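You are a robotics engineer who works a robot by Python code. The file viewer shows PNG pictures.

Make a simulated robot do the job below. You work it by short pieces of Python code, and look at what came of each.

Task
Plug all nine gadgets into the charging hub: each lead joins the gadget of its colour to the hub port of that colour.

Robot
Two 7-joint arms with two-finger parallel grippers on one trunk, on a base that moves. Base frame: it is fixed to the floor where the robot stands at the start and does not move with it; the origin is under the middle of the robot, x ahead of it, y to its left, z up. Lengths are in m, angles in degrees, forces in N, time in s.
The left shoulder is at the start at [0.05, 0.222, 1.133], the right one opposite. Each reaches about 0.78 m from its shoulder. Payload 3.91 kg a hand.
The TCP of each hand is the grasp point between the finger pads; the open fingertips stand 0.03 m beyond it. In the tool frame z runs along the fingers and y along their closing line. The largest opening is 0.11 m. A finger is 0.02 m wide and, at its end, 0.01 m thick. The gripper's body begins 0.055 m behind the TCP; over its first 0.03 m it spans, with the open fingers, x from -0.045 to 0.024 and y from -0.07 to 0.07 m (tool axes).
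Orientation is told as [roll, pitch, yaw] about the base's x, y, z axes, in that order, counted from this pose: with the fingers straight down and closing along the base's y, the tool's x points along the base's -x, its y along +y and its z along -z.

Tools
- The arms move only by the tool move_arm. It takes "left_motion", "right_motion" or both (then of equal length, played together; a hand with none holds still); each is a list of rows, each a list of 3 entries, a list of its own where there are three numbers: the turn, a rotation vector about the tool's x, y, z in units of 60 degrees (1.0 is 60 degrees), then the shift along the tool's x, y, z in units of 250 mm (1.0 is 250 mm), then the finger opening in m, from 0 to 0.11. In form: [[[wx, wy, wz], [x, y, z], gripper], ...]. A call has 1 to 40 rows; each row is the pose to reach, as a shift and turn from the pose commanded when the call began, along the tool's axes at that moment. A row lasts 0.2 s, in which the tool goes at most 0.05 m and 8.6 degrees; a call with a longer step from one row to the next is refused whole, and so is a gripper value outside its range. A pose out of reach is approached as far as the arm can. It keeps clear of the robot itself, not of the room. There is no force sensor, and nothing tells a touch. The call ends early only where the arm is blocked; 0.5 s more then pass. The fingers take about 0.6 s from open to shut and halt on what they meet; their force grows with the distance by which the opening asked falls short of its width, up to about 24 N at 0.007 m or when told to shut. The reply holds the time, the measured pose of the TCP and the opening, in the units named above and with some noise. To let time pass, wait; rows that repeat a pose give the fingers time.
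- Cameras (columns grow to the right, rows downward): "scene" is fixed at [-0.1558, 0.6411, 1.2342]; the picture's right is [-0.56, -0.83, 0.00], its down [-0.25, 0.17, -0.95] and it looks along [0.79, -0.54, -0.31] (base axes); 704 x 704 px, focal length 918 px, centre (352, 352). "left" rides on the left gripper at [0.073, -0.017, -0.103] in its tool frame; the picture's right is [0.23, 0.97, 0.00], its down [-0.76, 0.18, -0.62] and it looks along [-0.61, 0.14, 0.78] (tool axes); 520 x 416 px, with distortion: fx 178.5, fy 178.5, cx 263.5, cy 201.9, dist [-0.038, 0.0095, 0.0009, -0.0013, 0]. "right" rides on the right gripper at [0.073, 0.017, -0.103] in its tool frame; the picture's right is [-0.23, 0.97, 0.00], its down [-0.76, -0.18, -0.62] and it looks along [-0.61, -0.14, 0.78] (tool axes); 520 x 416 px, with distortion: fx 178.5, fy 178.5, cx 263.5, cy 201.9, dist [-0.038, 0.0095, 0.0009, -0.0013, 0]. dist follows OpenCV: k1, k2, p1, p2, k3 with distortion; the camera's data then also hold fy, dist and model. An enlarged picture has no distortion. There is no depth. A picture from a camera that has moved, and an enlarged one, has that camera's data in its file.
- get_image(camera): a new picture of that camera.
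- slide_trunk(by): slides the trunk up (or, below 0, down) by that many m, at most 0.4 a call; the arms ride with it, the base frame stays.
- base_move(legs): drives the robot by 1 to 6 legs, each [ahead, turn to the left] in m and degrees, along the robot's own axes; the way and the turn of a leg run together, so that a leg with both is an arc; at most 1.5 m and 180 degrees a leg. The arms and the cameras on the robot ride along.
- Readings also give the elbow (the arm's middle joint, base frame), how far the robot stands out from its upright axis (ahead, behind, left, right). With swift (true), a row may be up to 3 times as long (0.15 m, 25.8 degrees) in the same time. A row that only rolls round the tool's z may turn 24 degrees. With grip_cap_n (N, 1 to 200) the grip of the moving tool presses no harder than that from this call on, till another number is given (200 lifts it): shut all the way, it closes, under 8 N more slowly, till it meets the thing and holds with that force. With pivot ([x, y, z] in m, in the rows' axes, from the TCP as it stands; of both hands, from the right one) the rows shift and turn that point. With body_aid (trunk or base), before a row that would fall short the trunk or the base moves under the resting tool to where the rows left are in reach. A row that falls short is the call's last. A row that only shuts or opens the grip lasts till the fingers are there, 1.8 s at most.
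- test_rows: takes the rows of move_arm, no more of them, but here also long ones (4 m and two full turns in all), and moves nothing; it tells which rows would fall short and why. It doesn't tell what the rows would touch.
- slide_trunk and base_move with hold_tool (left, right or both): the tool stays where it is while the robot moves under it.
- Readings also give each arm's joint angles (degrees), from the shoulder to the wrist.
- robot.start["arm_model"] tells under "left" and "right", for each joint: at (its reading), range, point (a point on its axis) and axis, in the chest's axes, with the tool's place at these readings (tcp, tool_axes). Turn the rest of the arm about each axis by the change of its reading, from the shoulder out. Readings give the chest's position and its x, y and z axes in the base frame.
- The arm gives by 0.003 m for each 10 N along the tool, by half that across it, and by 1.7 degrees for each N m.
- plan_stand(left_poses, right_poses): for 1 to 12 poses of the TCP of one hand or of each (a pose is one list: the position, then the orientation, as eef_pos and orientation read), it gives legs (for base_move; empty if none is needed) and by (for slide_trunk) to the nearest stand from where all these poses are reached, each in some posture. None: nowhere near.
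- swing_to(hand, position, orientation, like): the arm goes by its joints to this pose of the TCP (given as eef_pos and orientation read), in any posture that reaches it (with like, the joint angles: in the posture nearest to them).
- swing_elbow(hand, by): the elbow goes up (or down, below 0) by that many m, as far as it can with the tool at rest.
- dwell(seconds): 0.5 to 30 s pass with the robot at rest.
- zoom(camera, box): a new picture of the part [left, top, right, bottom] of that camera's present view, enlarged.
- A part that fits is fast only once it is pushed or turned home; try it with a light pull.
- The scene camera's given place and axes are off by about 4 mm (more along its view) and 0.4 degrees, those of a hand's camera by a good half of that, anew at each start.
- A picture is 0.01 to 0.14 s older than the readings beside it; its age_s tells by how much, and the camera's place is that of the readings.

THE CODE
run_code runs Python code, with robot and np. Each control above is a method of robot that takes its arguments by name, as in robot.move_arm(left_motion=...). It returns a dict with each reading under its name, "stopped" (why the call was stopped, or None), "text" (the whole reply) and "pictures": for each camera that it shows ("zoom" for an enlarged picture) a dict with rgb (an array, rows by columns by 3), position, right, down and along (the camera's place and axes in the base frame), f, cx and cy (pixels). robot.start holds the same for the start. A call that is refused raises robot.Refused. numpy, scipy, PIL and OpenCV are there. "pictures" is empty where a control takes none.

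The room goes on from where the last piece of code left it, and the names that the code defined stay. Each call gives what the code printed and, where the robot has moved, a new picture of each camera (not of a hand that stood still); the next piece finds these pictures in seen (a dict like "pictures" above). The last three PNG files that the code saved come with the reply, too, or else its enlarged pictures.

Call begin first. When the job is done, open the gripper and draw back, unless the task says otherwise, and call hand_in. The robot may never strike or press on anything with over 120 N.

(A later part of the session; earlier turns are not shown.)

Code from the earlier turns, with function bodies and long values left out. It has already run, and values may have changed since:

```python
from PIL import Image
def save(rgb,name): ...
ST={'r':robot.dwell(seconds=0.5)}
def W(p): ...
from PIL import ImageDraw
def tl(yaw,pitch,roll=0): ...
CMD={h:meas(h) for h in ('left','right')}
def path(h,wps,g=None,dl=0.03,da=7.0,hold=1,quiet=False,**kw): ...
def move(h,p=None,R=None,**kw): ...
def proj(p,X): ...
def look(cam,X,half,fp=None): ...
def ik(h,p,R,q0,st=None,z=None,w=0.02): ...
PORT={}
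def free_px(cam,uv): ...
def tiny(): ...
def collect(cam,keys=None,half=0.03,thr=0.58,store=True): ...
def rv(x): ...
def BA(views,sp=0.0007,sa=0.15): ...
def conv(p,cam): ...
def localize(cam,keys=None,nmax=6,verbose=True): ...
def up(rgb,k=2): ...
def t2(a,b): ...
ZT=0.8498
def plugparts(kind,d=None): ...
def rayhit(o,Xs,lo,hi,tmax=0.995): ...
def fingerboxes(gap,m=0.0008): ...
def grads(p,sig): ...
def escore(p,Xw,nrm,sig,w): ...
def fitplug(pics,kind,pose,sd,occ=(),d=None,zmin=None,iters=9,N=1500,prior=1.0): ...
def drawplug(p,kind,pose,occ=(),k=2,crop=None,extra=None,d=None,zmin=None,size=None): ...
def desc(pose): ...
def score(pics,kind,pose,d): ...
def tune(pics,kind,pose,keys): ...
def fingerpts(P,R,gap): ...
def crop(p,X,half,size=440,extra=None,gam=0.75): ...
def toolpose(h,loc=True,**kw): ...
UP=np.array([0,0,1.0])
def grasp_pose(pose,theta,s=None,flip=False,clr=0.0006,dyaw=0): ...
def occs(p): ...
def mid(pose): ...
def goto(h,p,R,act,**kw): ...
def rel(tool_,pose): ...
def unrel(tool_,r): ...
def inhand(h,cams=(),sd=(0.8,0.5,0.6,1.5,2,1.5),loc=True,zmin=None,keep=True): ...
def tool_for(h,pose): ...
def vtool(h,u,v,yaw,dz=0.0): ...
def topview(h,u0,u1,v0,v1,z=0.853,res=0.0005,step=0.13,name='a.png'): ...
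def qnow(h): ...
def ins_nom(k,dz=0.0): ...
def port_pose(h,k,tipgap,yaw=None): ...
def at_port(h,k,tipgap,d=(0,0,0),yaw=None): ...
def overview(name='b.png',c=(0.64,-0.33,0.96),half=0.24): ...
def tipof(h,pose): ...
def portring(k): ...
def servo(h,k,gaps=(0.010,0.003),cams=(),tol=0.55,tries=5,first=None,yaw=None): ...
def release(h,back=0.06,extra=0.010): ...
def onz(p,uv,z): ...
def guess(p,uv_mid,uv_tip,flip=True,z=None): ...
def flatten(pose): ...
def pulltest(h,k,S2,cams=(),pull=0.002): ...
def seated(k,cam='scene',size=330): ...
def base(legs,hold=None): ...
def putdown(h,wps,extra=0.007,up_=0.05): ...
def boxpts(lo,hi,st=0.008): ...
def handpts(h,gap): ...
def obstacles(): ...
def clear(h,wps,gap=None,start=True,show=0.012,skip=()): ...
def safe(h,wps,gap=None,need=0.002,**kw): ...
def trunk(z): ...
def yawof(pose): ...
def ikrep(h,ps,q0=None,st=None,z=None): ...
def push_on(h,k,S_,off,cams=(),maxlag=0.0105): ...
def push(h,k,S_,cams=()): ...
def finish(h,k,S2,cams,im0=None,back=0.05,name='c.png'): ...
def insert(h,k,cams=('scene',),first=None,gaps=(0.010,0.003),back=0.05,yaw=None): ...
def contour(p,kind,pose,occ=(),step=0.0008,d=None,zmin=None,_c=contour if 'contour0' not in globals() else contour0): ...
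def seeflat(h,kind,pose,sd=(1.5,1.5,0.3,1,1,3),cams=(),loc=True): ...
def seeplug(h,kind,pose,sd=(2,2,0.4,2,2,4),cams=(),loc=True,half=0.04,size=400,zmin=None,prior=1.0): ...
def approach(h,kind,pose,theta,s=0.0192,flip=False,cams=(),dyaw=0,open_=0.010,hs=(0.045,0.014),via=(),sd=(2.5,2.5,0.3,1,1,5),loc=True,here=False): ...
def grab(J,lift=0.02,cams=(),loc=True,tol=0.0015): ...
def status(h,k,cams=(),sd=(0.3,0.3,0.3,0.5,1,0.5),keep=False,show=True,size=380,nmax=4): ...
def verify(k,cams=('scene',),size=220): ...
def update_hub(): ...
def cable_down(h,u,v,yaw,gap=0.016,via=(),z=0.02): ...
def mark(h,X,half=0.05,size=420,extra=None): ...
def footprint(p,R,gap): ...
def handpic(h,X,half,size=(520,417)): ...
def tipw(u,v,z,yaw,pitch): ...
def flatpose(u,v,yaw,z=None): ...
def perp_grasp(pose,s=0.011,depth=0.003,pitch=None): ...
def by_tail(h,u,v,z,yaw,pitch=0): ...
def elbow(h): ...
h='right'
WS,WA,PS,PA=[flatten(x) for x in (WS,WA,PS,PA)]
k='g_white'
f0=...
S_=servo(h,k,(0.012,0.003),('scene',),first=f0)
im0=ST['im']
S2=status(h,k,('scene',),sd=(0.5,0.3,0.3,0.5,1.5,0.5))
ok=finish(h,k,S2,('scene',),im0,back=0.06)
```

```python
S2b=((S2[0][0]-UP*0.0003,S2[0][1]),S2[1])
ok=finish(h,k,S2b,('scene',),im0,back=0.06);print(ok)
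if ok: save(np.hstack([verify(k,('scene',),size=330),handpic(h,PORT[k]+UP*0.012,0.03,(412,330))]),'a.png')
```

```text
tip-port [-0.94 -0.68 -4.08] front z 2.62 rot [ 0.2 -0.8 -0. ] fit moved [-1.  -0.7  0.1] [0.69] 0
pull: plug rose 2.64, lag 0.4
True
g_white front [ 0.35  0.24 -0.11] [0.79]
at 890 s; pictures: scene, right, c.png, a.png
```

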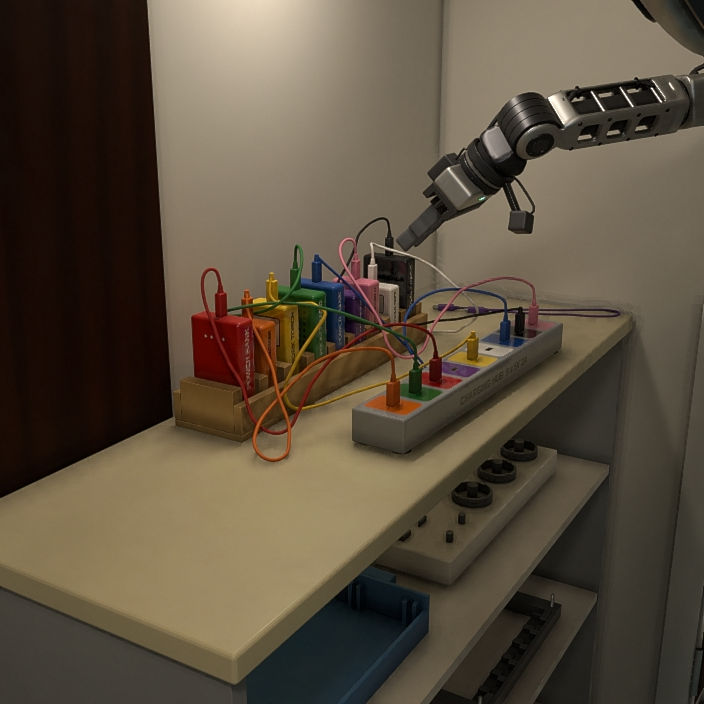

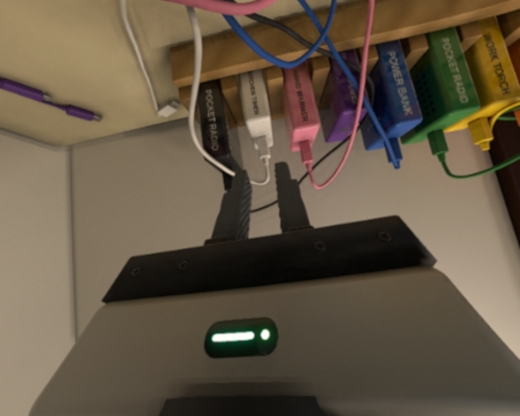

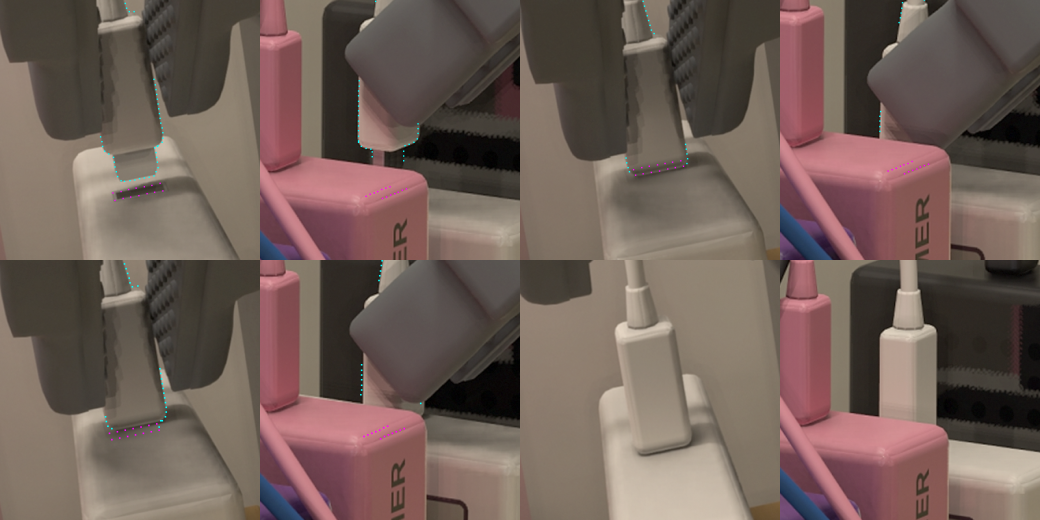

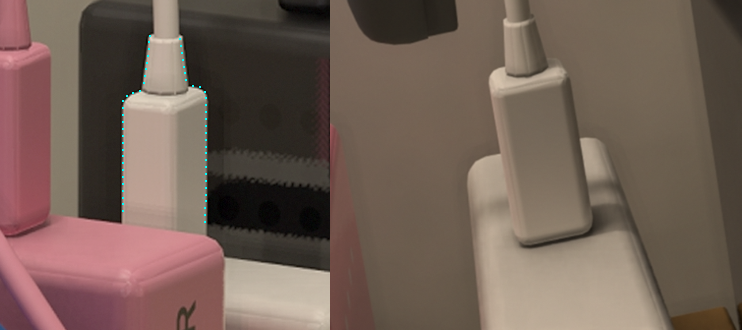

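```python
w=[(np.array([0.64,-0.40,1.09]),tl(0,-35)),(np.array([0.66,-0.52,1.13]),tl(-20,-10)),(np.array([0.71,-0.57,1.06]),tl(-45,0))]
if safe(h,w):
    path(h,w,g=0.026,dl=0.03,hold=2);print(elbow(h))
    localize(h);topview(h,0.50,0.80,-0.76,-0.42,name='b.png')
    WA,act=seeplug(h,'A',WA,(5,5,0.3,1,1,10),loc=False);save(ST['im'],'a.png')
```

```text
clearance min 33.2 mm {}
right at [ 0.7107 -0.5694  1.0605] err mm [0.7 0.6 0.5] deg [-0.    0.14  0.1 ] gap 0.0263 q [93.2, 53.8, -84.7, 41.9, 85.4, -96.8, 40.6]
[ 0.4262 -0.5322  1.2171]
loc right [0. 0. 0.] [0. 0. 0.] {}
plug A mid [ 0.7478 -0.5174  0.8538] yaw 23.9 pitch -0.1 roll 0.0 [0.21]
at 893 s; pictures: scene, right, b.png, a.png
```

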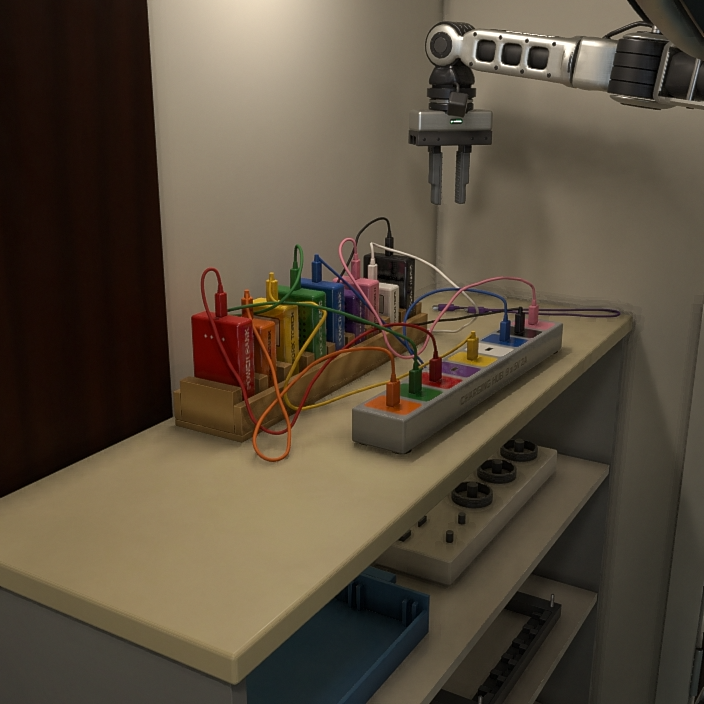

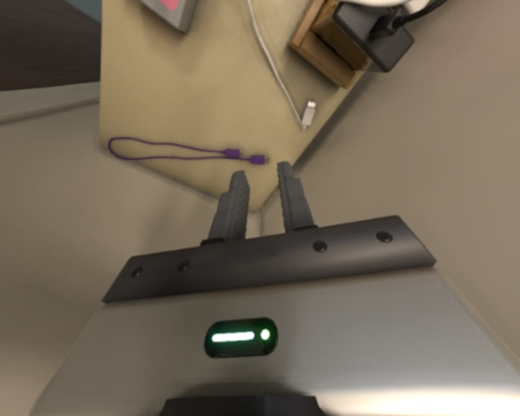

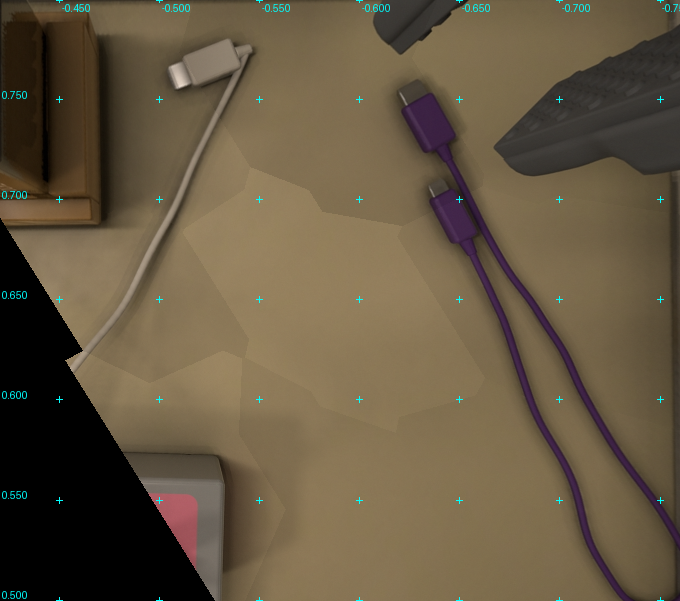

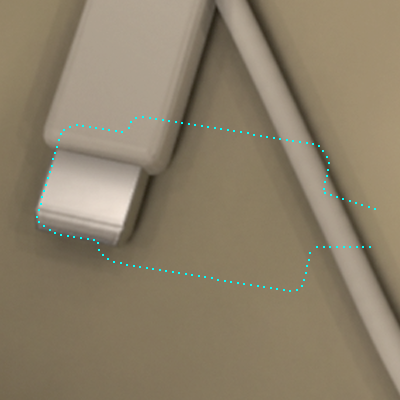

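```python
import io,contextlib
res=[]
for (u,v) in ((0.74,-0.5275),(0.725,-0.521),(0.705,-0.5125)):
    for yw in (-25,-45):
        for pt in (0,-15,-25):
            for ro in (0,10,-10):
                R=tl(yw,pt,ro);tipc=np.array([u,v,ZT+0.0008+0.01*abs(R[2,0])+0.012*abs(R[2,1])]);p=tipc-0.03*R[:,2]
                with contextlib.redirect_stdout(io.StringIO()): c=clear(h,[(p,R),(p+UP*0.03,R)],0.016,start=False)
                res.append((round(c*1000,1),u,v,yw,pt,ro))
res.sort(reverse=True)
for r_ in res[:8]: print(r_)
print([r_ for r_ in res if r_[5]==0])
```

```text
(np.float64(23.9), 0.725, -0.521, -45, 0, 10)
(np.float64(22.4), 0.725, -0.521, -25, 0, 10)
(np.float64(20.1), 0.74, -0.5275, -25, 0, 10)
(np.float64(19.0), 0.74, -0.5275, -25, -15, 10)
(np.float64(18.3), 0.74, -0.5275, -45, 0, 10)
(np.float64(15.1), 0.705, -0.5125, -45, 0, 10)
(np.float64(13.6), 0.705, -0.5125, -25, 0, 10)
(np.float64(12.6), 0.74, -0.5275, -25, -25, 10)
[(np.float64(9.1), 0.74, -0.5275, -25, 0, 0), (np.float64(9.0), 0.725, -0.521, -45, 0, 0), (np.float64(8.4), 0.725, -0.521, -25, 0, 0), (np.float64(4.2), 0.705, -0.5125, -45, 0, 0), (np.float64(2.5), 0.74, -0.5275, -45, 0, 0), (np.float64(1.0), 0.74, -0.5275, -25, -15, 0), (np.float64(-0.4), 0.705, -0.5125, -25, 0, 0), (np.float64(-2.1), 0.74, -0.5275, -45, -15, 0), (np.float64(-3.7), 0.705, -0.5125, -25, -15, 0), (np.float64(-3.8), 0.705, -0.5125, -25, -25, 0), (np.float64(-4.1), 0.725, -0.521, -25, -15, 0), (np.float64(-4.1), 0.725, -0.521, -25, -25, 0), (np.float64(-4.3), 0.74, -0.5275, -25, -25, 0), (np.float64(-8.8), 0.725, -0.521, -45, -15, 0), (np.float64(-13.6), 0.705, -0.5125, -45, -15, 0), (np.float64(-13.8), 0.74, -0.5275, -45, -25, 0), (np.float64(-13.8), 0.705, -0.5125, -45, -25, 0), (np.float64(-14.4), 0.725, -0.521, -45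, -25, 0)]
at 893 s; pictures: none, as the robot has not moved
```

```python
R=tl(-30,0,2);p=np.array([0.731,-0.5235,ZT+0.0010])-0.03*R[:,2]
w=[(p+np.array([0,-0.02,0.10]),R),(p+np.array([0,-0.005,0.05]),R),(p+UP*0.02,R)]
if safe(h,w+[(p,R)],0.014):
    path(h,w,g=0.014,dl=0.02,hold=2)
    pic=look(h,[0.735,-0.525,0.852],0.04);tp=pic['tool'];print(tp[0],CMD[h][0])
    I=Image.fromarray(pic['rgb']);D=ImageDraw.Draw(I)
    c0=p+0.03*R[:,2];c0[2]=ZT+0.0018
    for a_ in np.linspace(-0.01,0.01,5):
        x=proj(pic,c0+R[:,0]*a_)[0];D.ellipse([x[0]-2,x[1]-2,x[0]+2,x[1]+2],fill=(255,0,0))
    save(np.array(I)[::-1,::-1],'a.png')
```

```text
clearance min 14.0 mm {}
right at [ 0.7305 -0.5221  0.8993] err mm [ 0.   2.3 -1.5] deg [ 0.1   0.17 -0.  ] gap 0.014 q [74.0, 45.1, -82.8, 34.7, 88.9, -77.7, 26.5]
[ 0.7308 -0.5235  0.8993] [ 0.7305 -0.5244  0.9008]
at 895 s; pictures: scene, right, a.png
```

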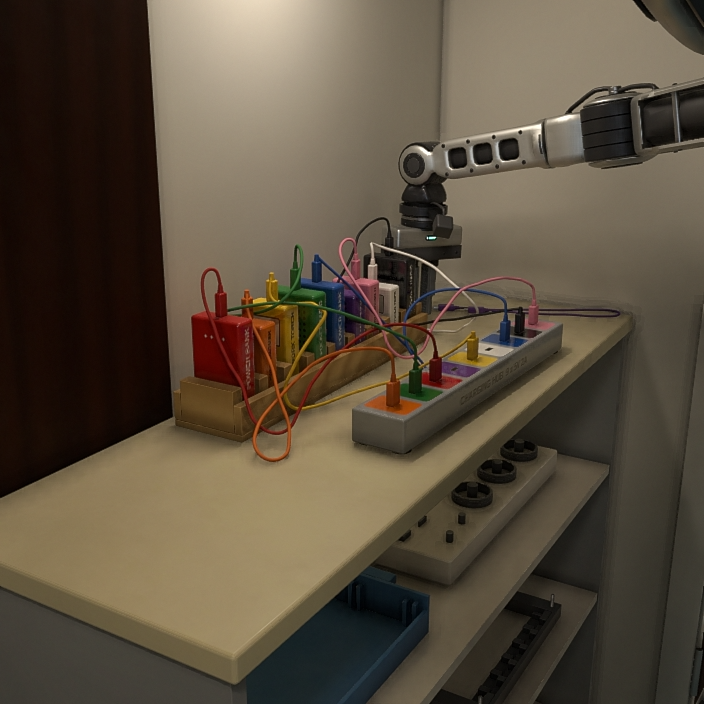

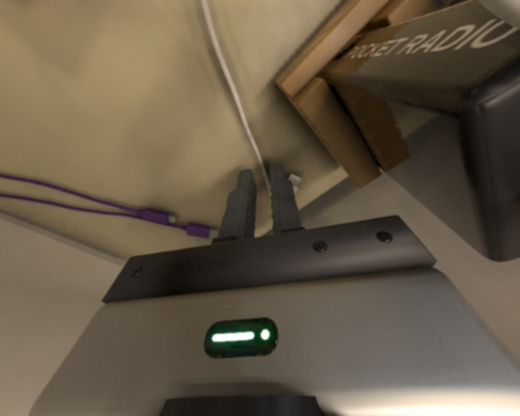

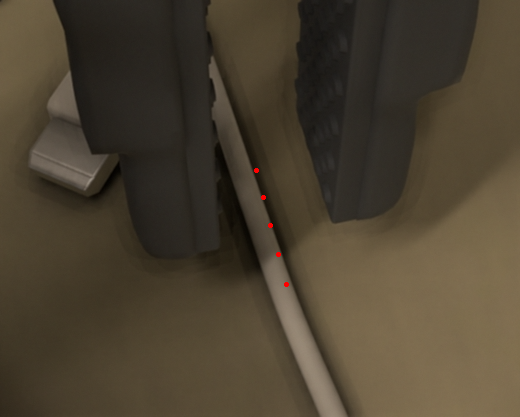

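```python
goto(h,p+np.array([0.0005,0.001,0]),R,tp,dl=0.006,hold=2)
move(h,g=0.0,hold=4,quiet=True);print('gap',ST['r']['right_finger_gap'])
z=ZT+0.0355
w=[(np.array([0.728,-0.527,z]),tl(-30,0,1)),(np.array([0.695,-0.555,z]),tl(-5,0)),(np.array([0.655,-0.59,z]),tl(18,0)),(np.array([0.62,-0.612,z]),tl(28,0))]
if ST['r']['right_finger_gap']>0.001 and safe(h,w,0.004):
    path(h,w,dl=0.012,hold=2)
    save(handpic(h,[0.66,-0.59,0.853],0.07,(700,560)),'a.png');overview(c=(0.66,-0.55,0.92),half=0.16)
```

```text
right at [ 0.7308 -0.5225  0.8819] err mm [ 0.1  1.9 -0.4] deg [ 0.24  0.44 -0.05] gap 0.014 q [72.1, 42.9, -82.2, 30.7, 89.1, -75.9, 24.5]
gap 0.0029
clearance min 15.7 mm {}
right at [ 0.6199 -0.6126  0.884 ] err mm [-0.1 -0.6 -1.3] deg [-0.18  0.13  0.  ] gap 0.0029 q [67.7, 72.2, -85.6, 64.5, 91.0, -72.0, -28.4]
at 901 s; pictures: scene, right, a.png, b.png
```

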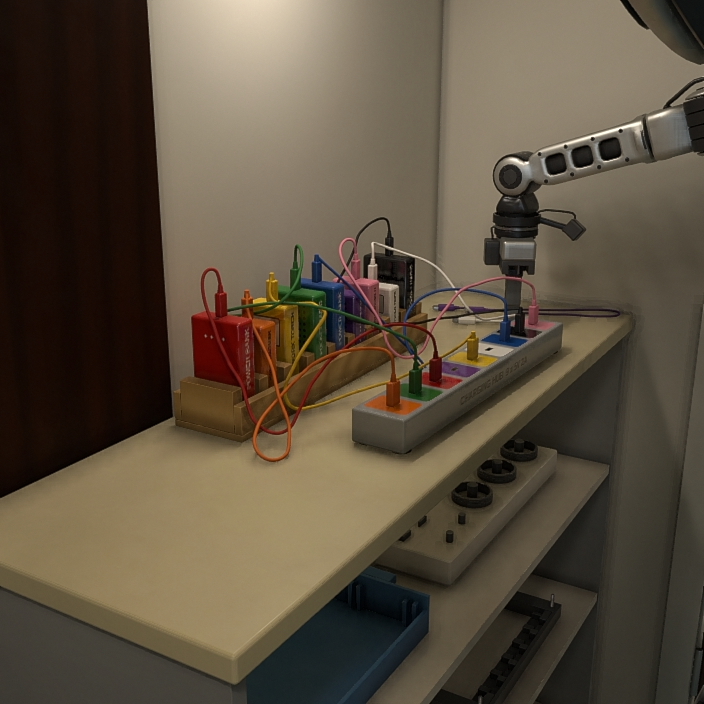

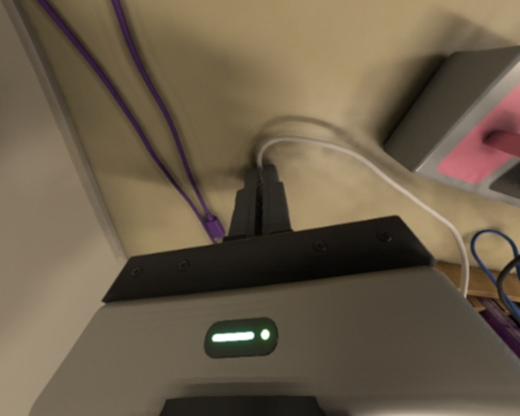

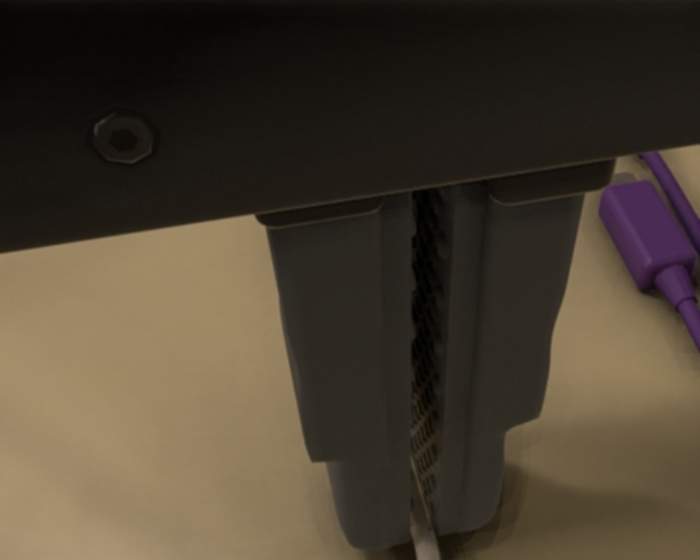

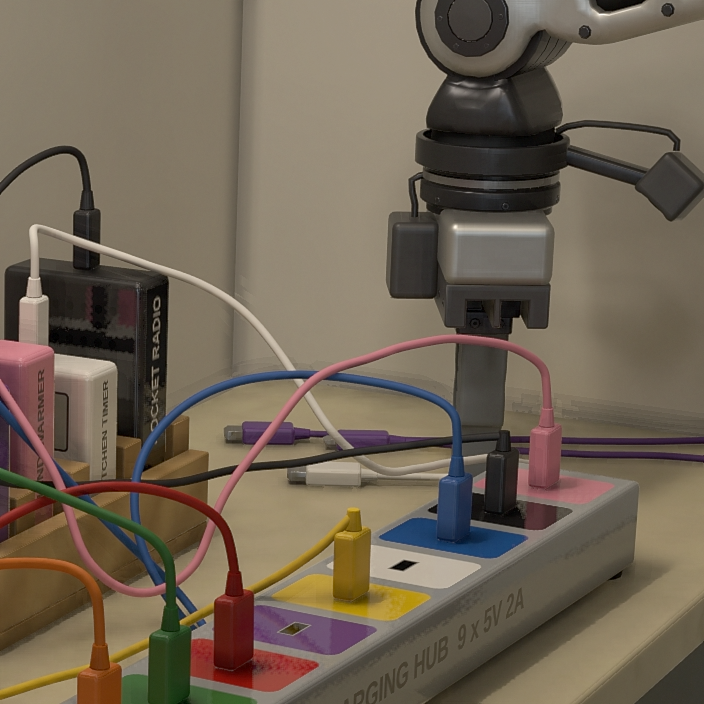

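```python
move(h,CMD[h][0]-UP*0.003,dl=0.003,quiet=True);move(h,g=0.014,hold=3,quiet=True);move(h,CMD[h][0]+UP*0.06,dl=0.015,quiet=True)
w=[(np.array([0.66,-0.60,1.0]),tl(-10,0)),(np.array([0.70,-0.59,1.02]),tl(-40,0))]
if safe(h,w):
    path(h,w,g=0.026,dl=0.03,hold=2)
    topview(h,0.52,0.78,-0.72,-0.46,name='b.png')
    WA,act=seeplug(h,'A',flatpose(0.68,-0.575,32),(6,6,0.3,1,1,10),('scene',),loc=False);save(ST['im'],'a.png')
```

```text
clearance min 49.3 mm {}
right at [ 0.7007 -0.5883  1.0193] err mm [ 0.7  1.7 -0.7] deg [0.13 0.15 0.1 ] gap 0.0255 q [87.0, 57.0, -80.8, 44.1, 84.1, -93.5, 34.3]
plug A mid [ 0.7046 -0.5648  0.8538] yaw 37.3 pitch 0.2 roll 0.4 [0.01, 0.28]
at 908 s; pictures: scene, right, b.png, a.png
```

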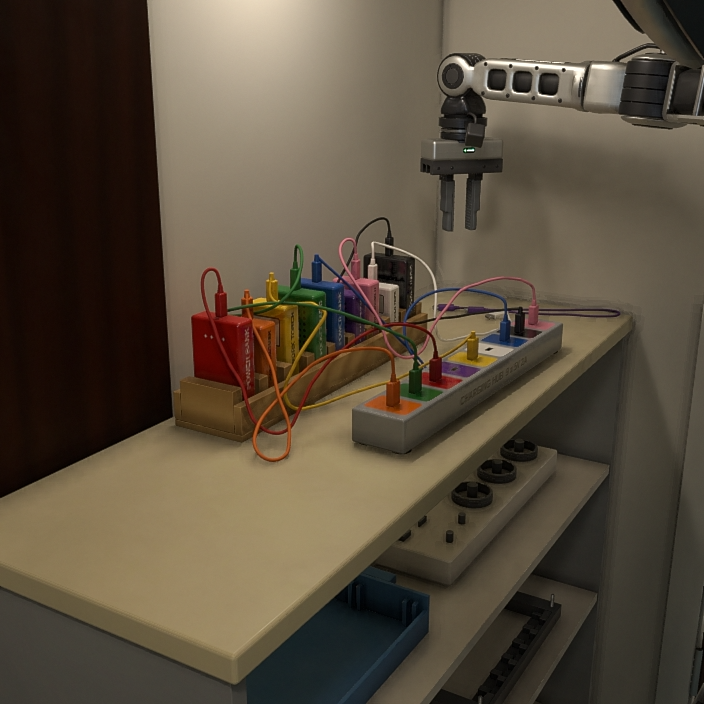

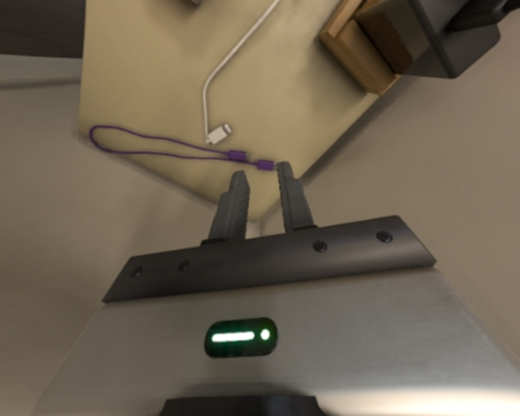

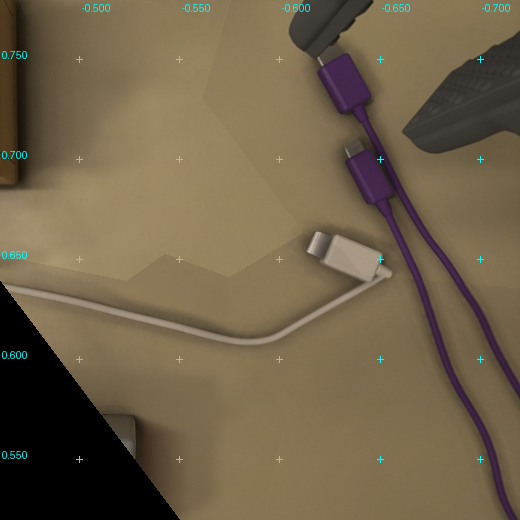

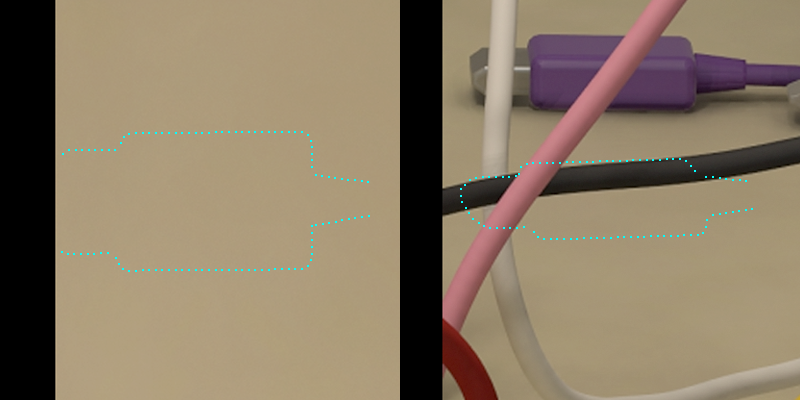

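```python
WA,act=seeplug(h,'A',flatpose(0.651,-0.636,66),(3,3,1,5,5,6),loc=False);im0=ST['im']
p,R=perp_grasp(WA,s=0.009,depth=0.0035,pitch=0);print(p,np.degrees(np.arctan2(R[1,0],R[0,0])))
w=[(np.array([0.67,-0.62,1.0]),tl(-80,0)),(p+UP*0.04,R)]
if safe(h,w+[(p,R)],0.024):
    path(h,w,g=0.024,dl=0.03,hold=2);print(elbow(h))
    WA,act=seeplug(h,'A',WA,(2,2,1,4,4,3),('scene',),loc=False);save(np.hstack([im0,ST['im']]),'a.png')
```

```text
plug A mid [ 0.651  -0.6353  0.8534] yaw 67.9 pitch -5.2 roll -3.8 [0.51]
[ 0.6525 -0.6317  0.8806] 67.90000208150005
clearance min 51.2 mm {}
right at [ 0.6536 -0.6317  0.9183] err mm [ 1.  -0.1 -2.3] deg [ 0.08  0.19 -0.  ] gap 0.0238 q [73.0, 65.5, -82.0, 49.7, 89.6, -80.0, 103.6]
[ 0.378  -0.5687  1.1591]
plug A mid [ 0.6505 -0.6367  0.8518] yaw 66.9 pitch -4.0 roll -0.3 [0.66, 0.48]
at 910 s; pictures: scene, right, a.png
```

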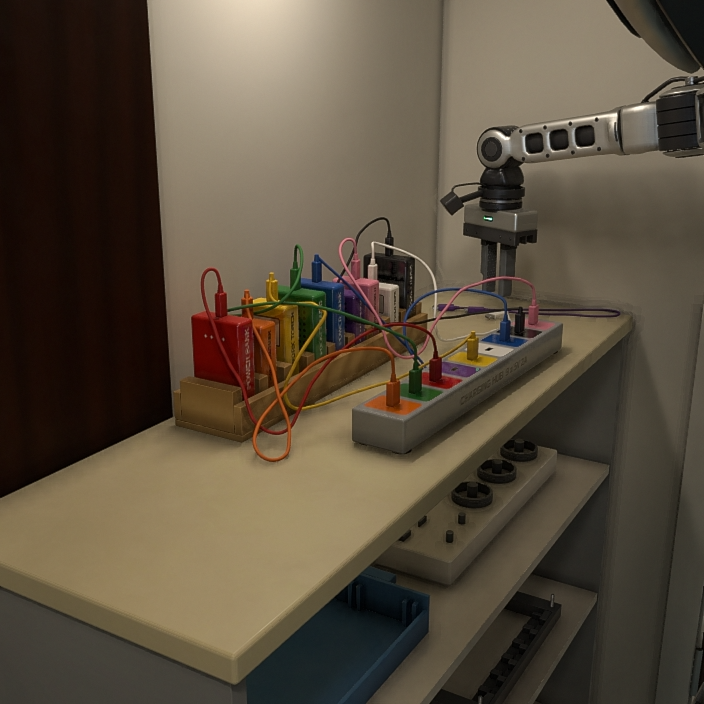

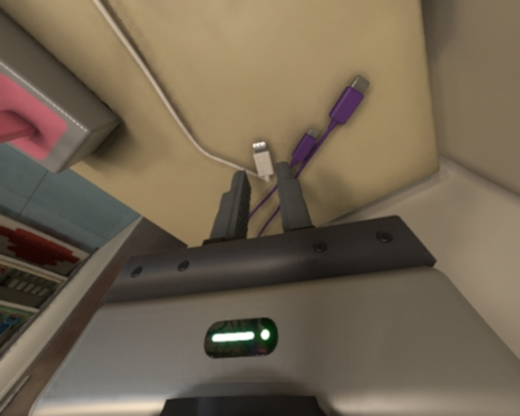

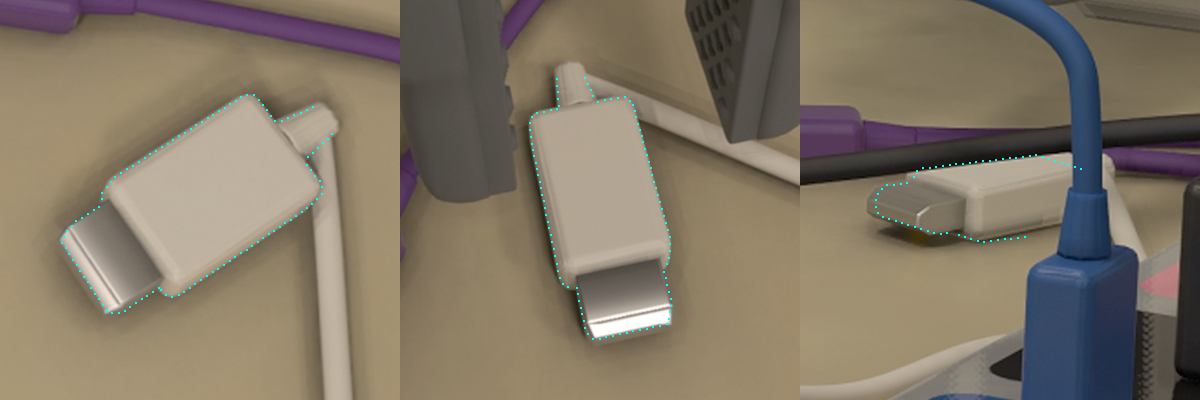

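```python
WA=flatten(WA)
for yw in (5,15):
    pg,Rg=grasp_pose(flatpose(0.615,-0.635,yw),45,0.0192);print(yw,clear(h,[(pg,Rg),(pg+UP*0.04,Rg)],0.026,start=False),ik(h,pg,Rg,qnow(h)))
J=approach(h,'A',WA,0,s=0.009,open_=0.006,here=True,hs=(0.012,),loc=False,sd=(1.5,1.5,0.3,1,1,3))
move(h,g=0.022,hold=2,quiet=True)
if J and ST['sc']>0.45: ok=grab(J,0.014,loc=False);print(ok)
```

```text
clearance min 36.7 mm {}
5 0.03666244584051405 (array([  66.,   95., -106.,   87.,  135.,   -7.,  136.]), 0.0, array([ 0.239, -0.622,  1.196]))
clearance min 27.0 mm {}
15 0.02697160863796877 (array([  72.,   93., -111.,   80.,  162.,  -19.,  101.]), 0.1, array([ 0.245, -0.622,  1.191]))
plug A mid [ 0.6507 -0.6367  0.8538] yaw 67.1 pitch -0.0 roll 0.3 [0.62]
plug A mid [ 0.6508 -0.6378  0.8536] yaw 66.9 pitch -1.9 roll -0.3 [0.65]
to go mm [  1.   -0.7 -14.3]
plug A mid [ 0.6516 -0.6361  0.8537] yaw 67.0 pitch -0.3 roll 0.3 [0.63]
  at grasp: along -0.0 side -1.0 z -0.8
gap 0.0152
plug A mid [ 0.6507 -0.6397  0.868 ] yaw 67.7 pitch -0.7 roll -0.1 [0.55]
in hand: front [ 6.91  0.44 27.34] change [-2.01  0.04 -0.12] axis [ 1.    -0.013 -0.01 ] turn [-0.2  0.7 -0.7]
finger corner behind front: -3.1 mm
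True
at 916 s; pictures: scene, right, a.png
```

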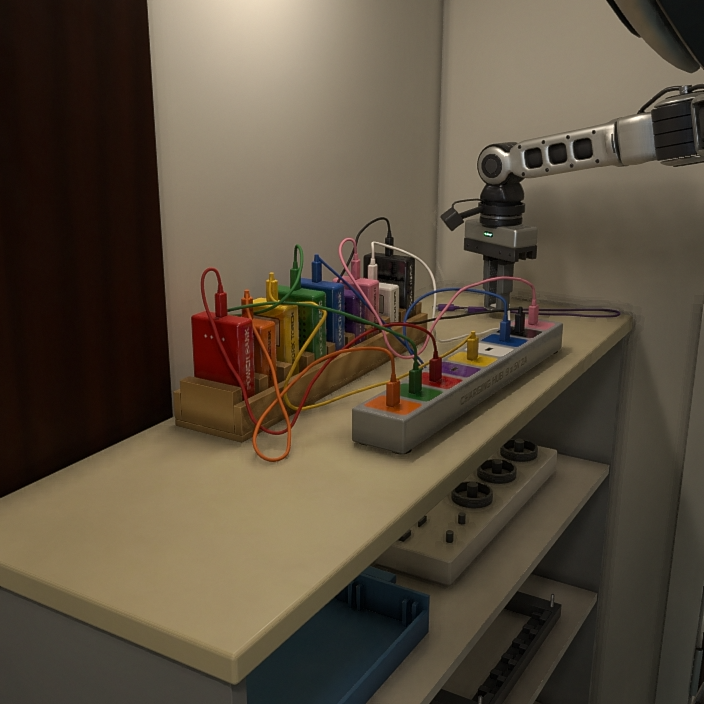

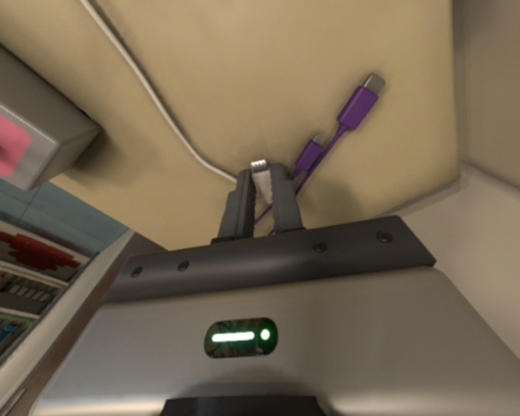

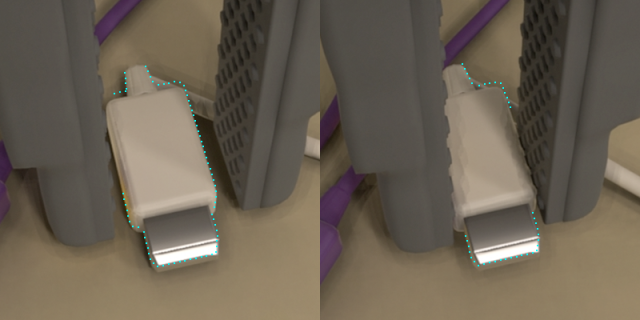

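```python
w=[by_tail(h,0.625,-0.652,0.867,50),by_tail(h,0.603,-0.645,0.862,18)]
pe,Re=by_tail(h,0.602,-0.645,ZT+0.0042,18);pe[2]=max(pe[2],ZT+0.0306);w.append((pe,Re))
if safe(h,w,0.026):
    putdown(h,w,extra=0.010,up_=0.06)
    WA,act=seeplug(h,'A',flatpose(0.622,-0.6385,18),(3,3,0.5,2,2,8),loc=False,half=0.05);save(ST['im'],'a.png')
```

```text
clearance min 61.1 mm {}
right at [ 0.628  -0.6346  0.8837] err mm [0.4 1.6 2.4] deg [ 0.   0.  -0.1] gap 0.0152 q [67.3, 69.6, -83.2, 55.8, 91.8, -73.6, 155.2]
plug A mid [ 0.621  -0.6381  0.8536] yaw 18.9 pitch -3.7 roll -0.3 [0.6]
at 921 s; pictures: scene, right, a.png
```

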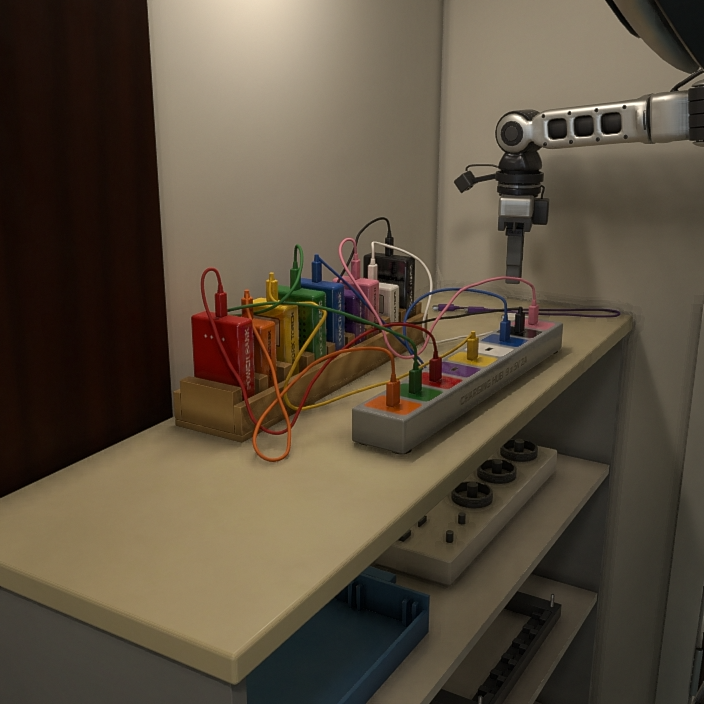

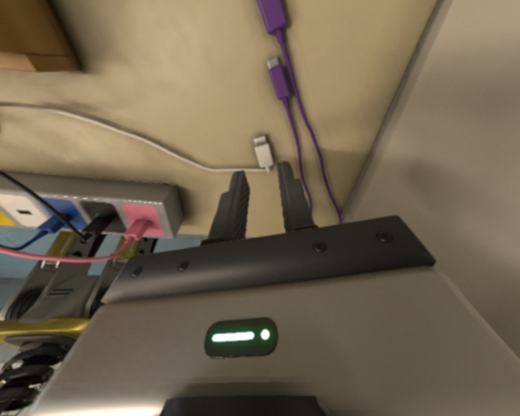

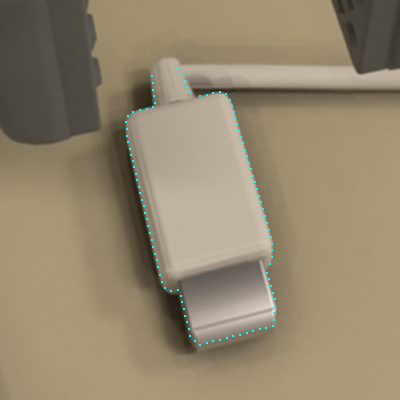

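```python
WA=flatten(WA);pg,Rg=grasp_pose(WA,45,0.0192)
via=[(np.array([0.615,-0.635,0.945]),tl(-161,22))]
if safe(h,via+[(pg+UP*0.045,Rg),(pg,Rg)],0.026):
    J=approach(h,'A',WA,45,via=via,loc=False);print(ST['sc'],elbow(h))
    if J and ST['sc']>0.45: ok=grab(J,0.03,loc=False);print(ok)
```

```text
clearance min 13.9 mm {}
right at [ 0.601  -0.6451  0.9234] err mm [-0.8 -0.4 -0.3] deg [-0.33  0.1  -0.17] gap 0.0261 q [61.8, 96.7, -94.0, 81.5, 148.6, -26.4, 112.0]
plug A mid [ 0.6217 -0.6381  0.8537] yaw 19.1 pitch 0.5 roll 0.3 [0.59]
plug A mid [ 0.6206 -0.6368  0.8537] yaw 19.0 pitch 0.3 roll 0.1 [0.58]
to go mm [  0.8   0.  -12.9]
0.58 [ 0.247  -0.625   1.1918]
plug A mid [ 0.6217 -0.6383  0.8538] yaw 19.1 pitch 0.1 roll -0.0 [0.62]
  at grasp: along -1.2 side -1.2 z -1.2
gap 0.0151
plug A mid [ 0.6198 -0.6362  0.8823] yaw 19.1 pitch -0.1 roll 0.4 [0.48]
in hand: front [ 4.74  0.11 41.3 ] change [ 0.2  -0.29  0.18] axis [ 0.712 -0.003  0.703] turn [ 0.1  0.  -0.1]
finger corner behind front: 4.2 mm
True
at 928 s; pictures: scene, right, a.png
```

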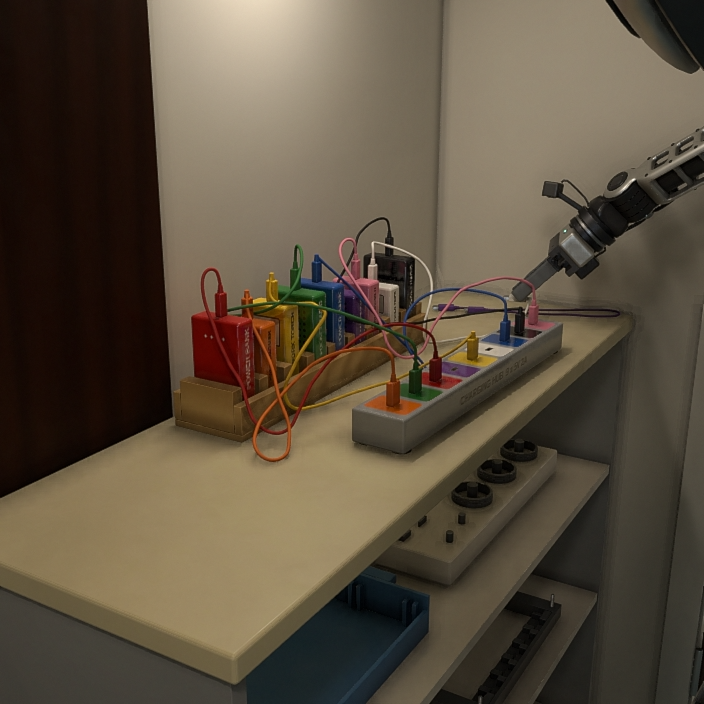

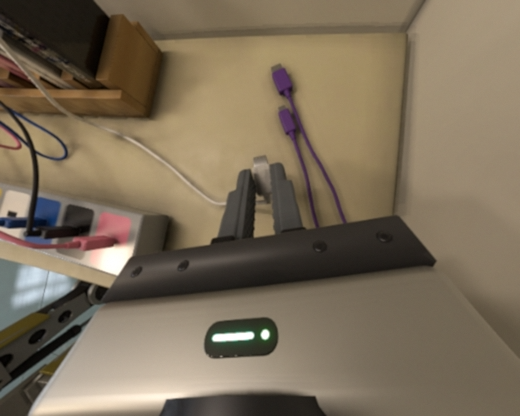

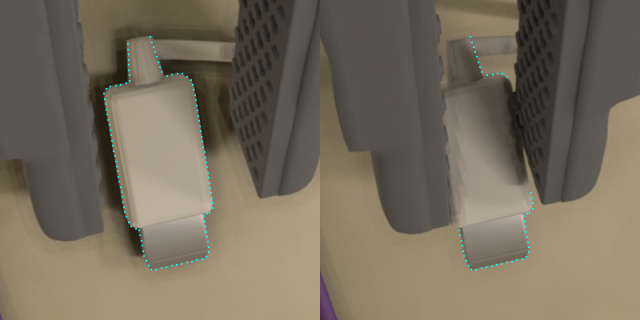

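```python
k='h_white'
w=[(np.array([0.61,-0.625,0.99]),tl(-158,28)),(np.array([0.62,-0.59,1.10]),tl(-135,5)),(np.array([0.62,-0.54,1.15]),tl(-70,0)),(np.array([0.59,-0.45,1.15]),tl(-5,-10))]
if safe(h,w):
    path(h,w,dl=0.025,hold=1);print(elbow(h))
    if ST['ok']: base([[0,-23]],hold='right');print(elbow(h));overview(c=(0.64,-0.40,1.0),half=0.2)
```

```text
clearance min 17.8 mm {}
right at [ 0.5918 -0.4508  1.1494] err mm [ 1.8 -0.8 -0.6] deg [ 0.02  0.2  -0.  ] gap 0.015 q [88.0, 73.9, -62.2, 103.3, 89.0, -107.9, 40.7]
[ 0.3454 -0.5922  1.2137]
stand [  0.1273  -0.1128 -15.2   ] [0.573, 0.293, 0.568, 0.451] q [144.8, 75.3, -88.0, 123.8, 104.5, -107.0, 54.7] [93.0, 35.4, -69.0, 79.9, 82.9, -104.9, 32.9]
held tool moved {'right': array([ 0.6,  2. , -0.9])}
[ 0.3215 -0.5573  1.2243]
at 939 s; pictures: scene, right, left, b.png
```

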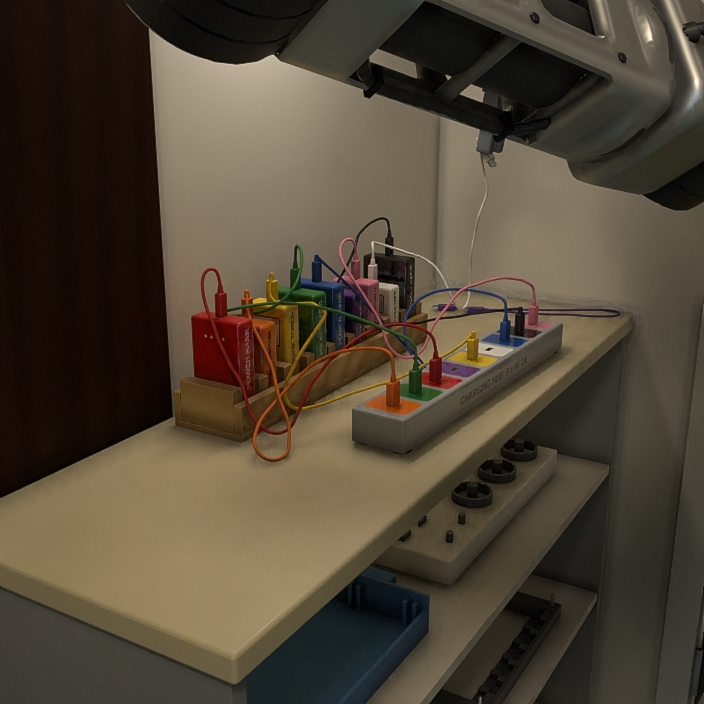

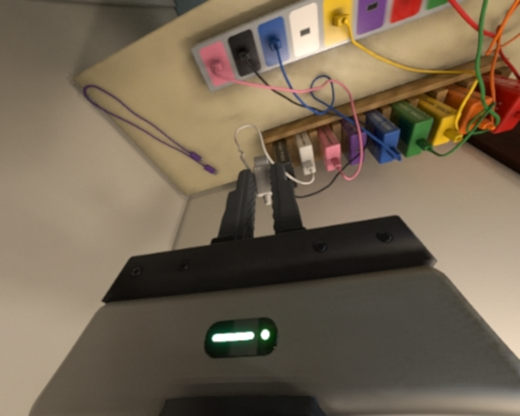

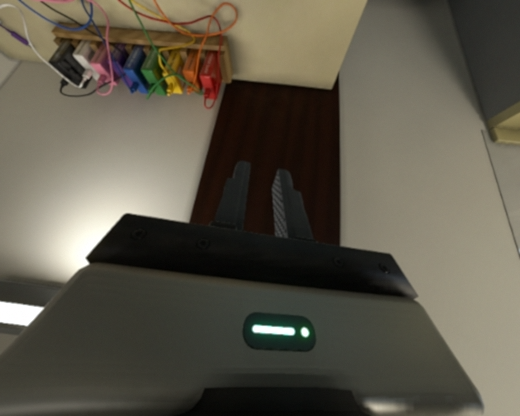

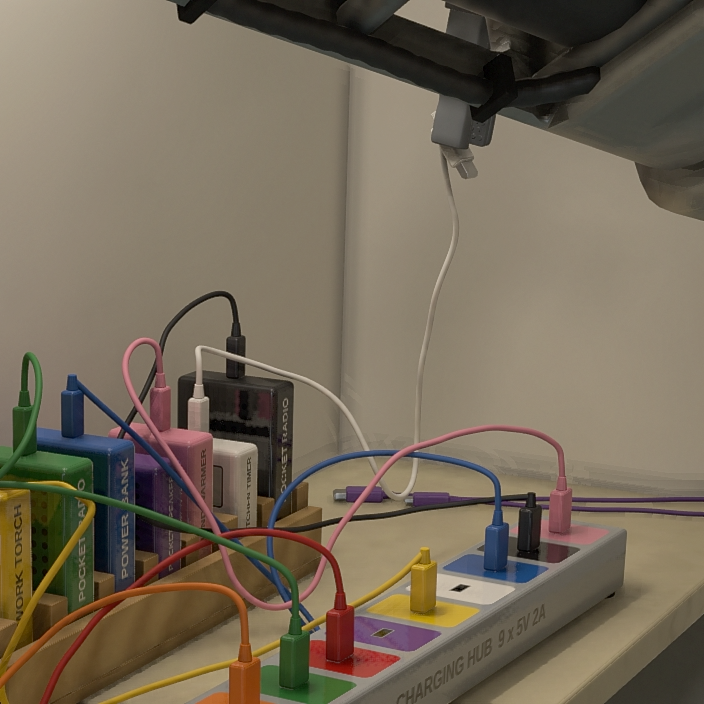

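```python
update_hub()
w=[(np.array([0.57,-0.38,1.12]),tl(0,-20)),(np.array([0.54,-0.36,1.06]),tl(0,-36)),at_port(h,k,0.07),at_port(h,k,0.03)]
if safe(h,w+[at_port(h,k,-0.012)],need=-0.001):
    path(h,w[:3],dl=0.02,hold=2);print(elbow(h));overview(c=(0.60,-0.38,0.95),half=0.14)
```

```text
hub moved {'h_purple': array([-0.08,  0.11,  0.  ]), 'h_white': array([0.01, 0.  , 0.  ])}
clearance min 0.8 mm {('finger', 'hub'): (0.8, 0.97)}
right at [ 0.5185 -0.356   1.0006] err mm [-0.9  1.1 -0.2] deg [0.03 0.26 0.04] gap 0.015 q [65.2, 51.1, -78.9, 131.9, 31.4, -75.5, 69.4]
[ 0.2351 -0.6022  1.1221]
at 942 s; pictures: scene, right, b.png
```

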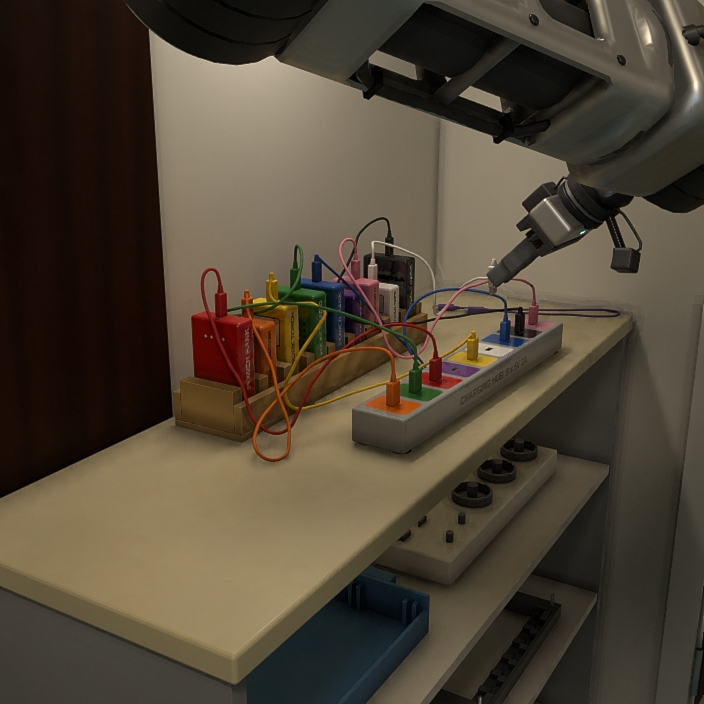

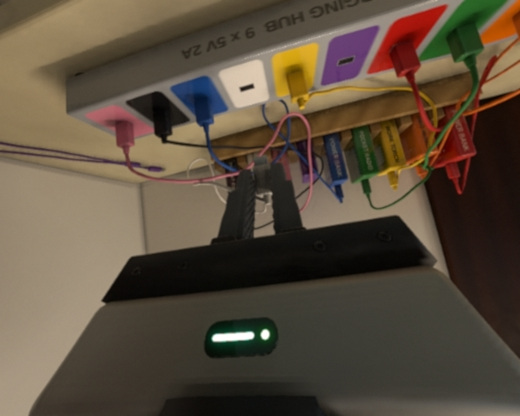

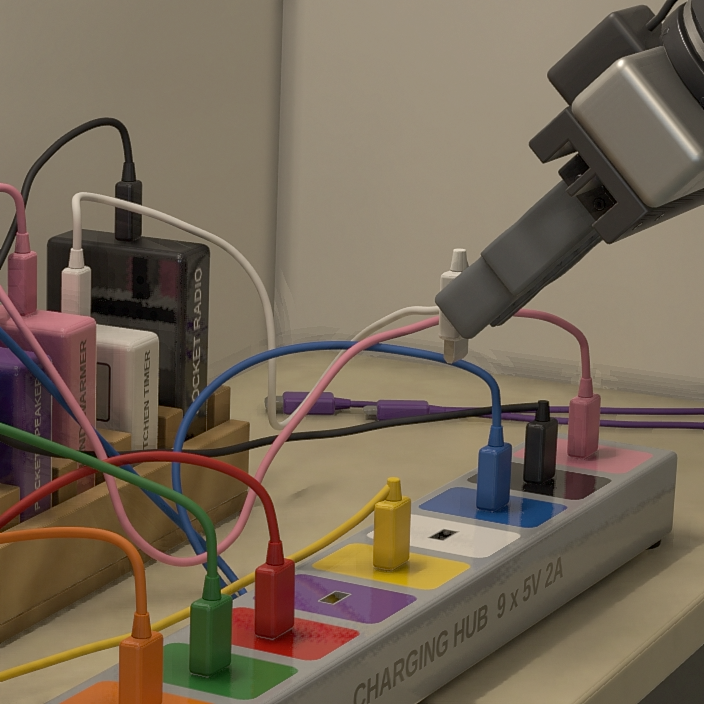

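```python
path(h,w[3:],dl=0.012,hold=2)
f0=inhand(h,('scene',),sd=(1.0,0.4,1.0,1.5,2.5,1.5));im_f=ST['im'];print(ST['sc'])
if ST['sc']>0.42:
    ok=insert(h,k,first=f0,back=0.035);print(ok)
save(im_f,'b.png')
```

```text
right at [ 0.5191 -0.3578  0.9626] err mm [-0.4 -0.7  1.8] deg [0.03 0.26 0.04] gap 0.015 q [59.9, 50.7, -81.3, 129.1, 24.2, -71.5, 70.6]
plug A mid [ 0.5445 -0.3576  0.9427] yaw 151.5 pitch 88.5 roll -26.6 [0.54, 0.57]
in hand: front [ 5.33  0.4  40.19] change [ 0.6   0.29 -1.1 ] axis [0.724 0.007 0.69 ] turn [-0.4  1.   0.5]
0.5549999999999999
tip-port [0.16 0.8  9.67] front z 18.67 rot [ 0.1 -0.5 -0.1] fit moved [-0.1  0.  -0.1] [0.52, 0.45] 2
tip-port [-0.36 -0.23  3.3 ] front z 12.30 rot [ 0.3 -0.7 -0. ] fit moved [-0.3  0.1  0.1] [0.6, 0.49] 2
tip-port [ 0.69 -1.69 -2.3 ] front z 6.70 rot [-0.  -1.3 -0.1] fit moved [ 2.3 -0.3 -0.5] [0.61, 0.42] 1
NOT ENTERED
False
at 946 s; pictures: scene, right, a.png, b.png
```

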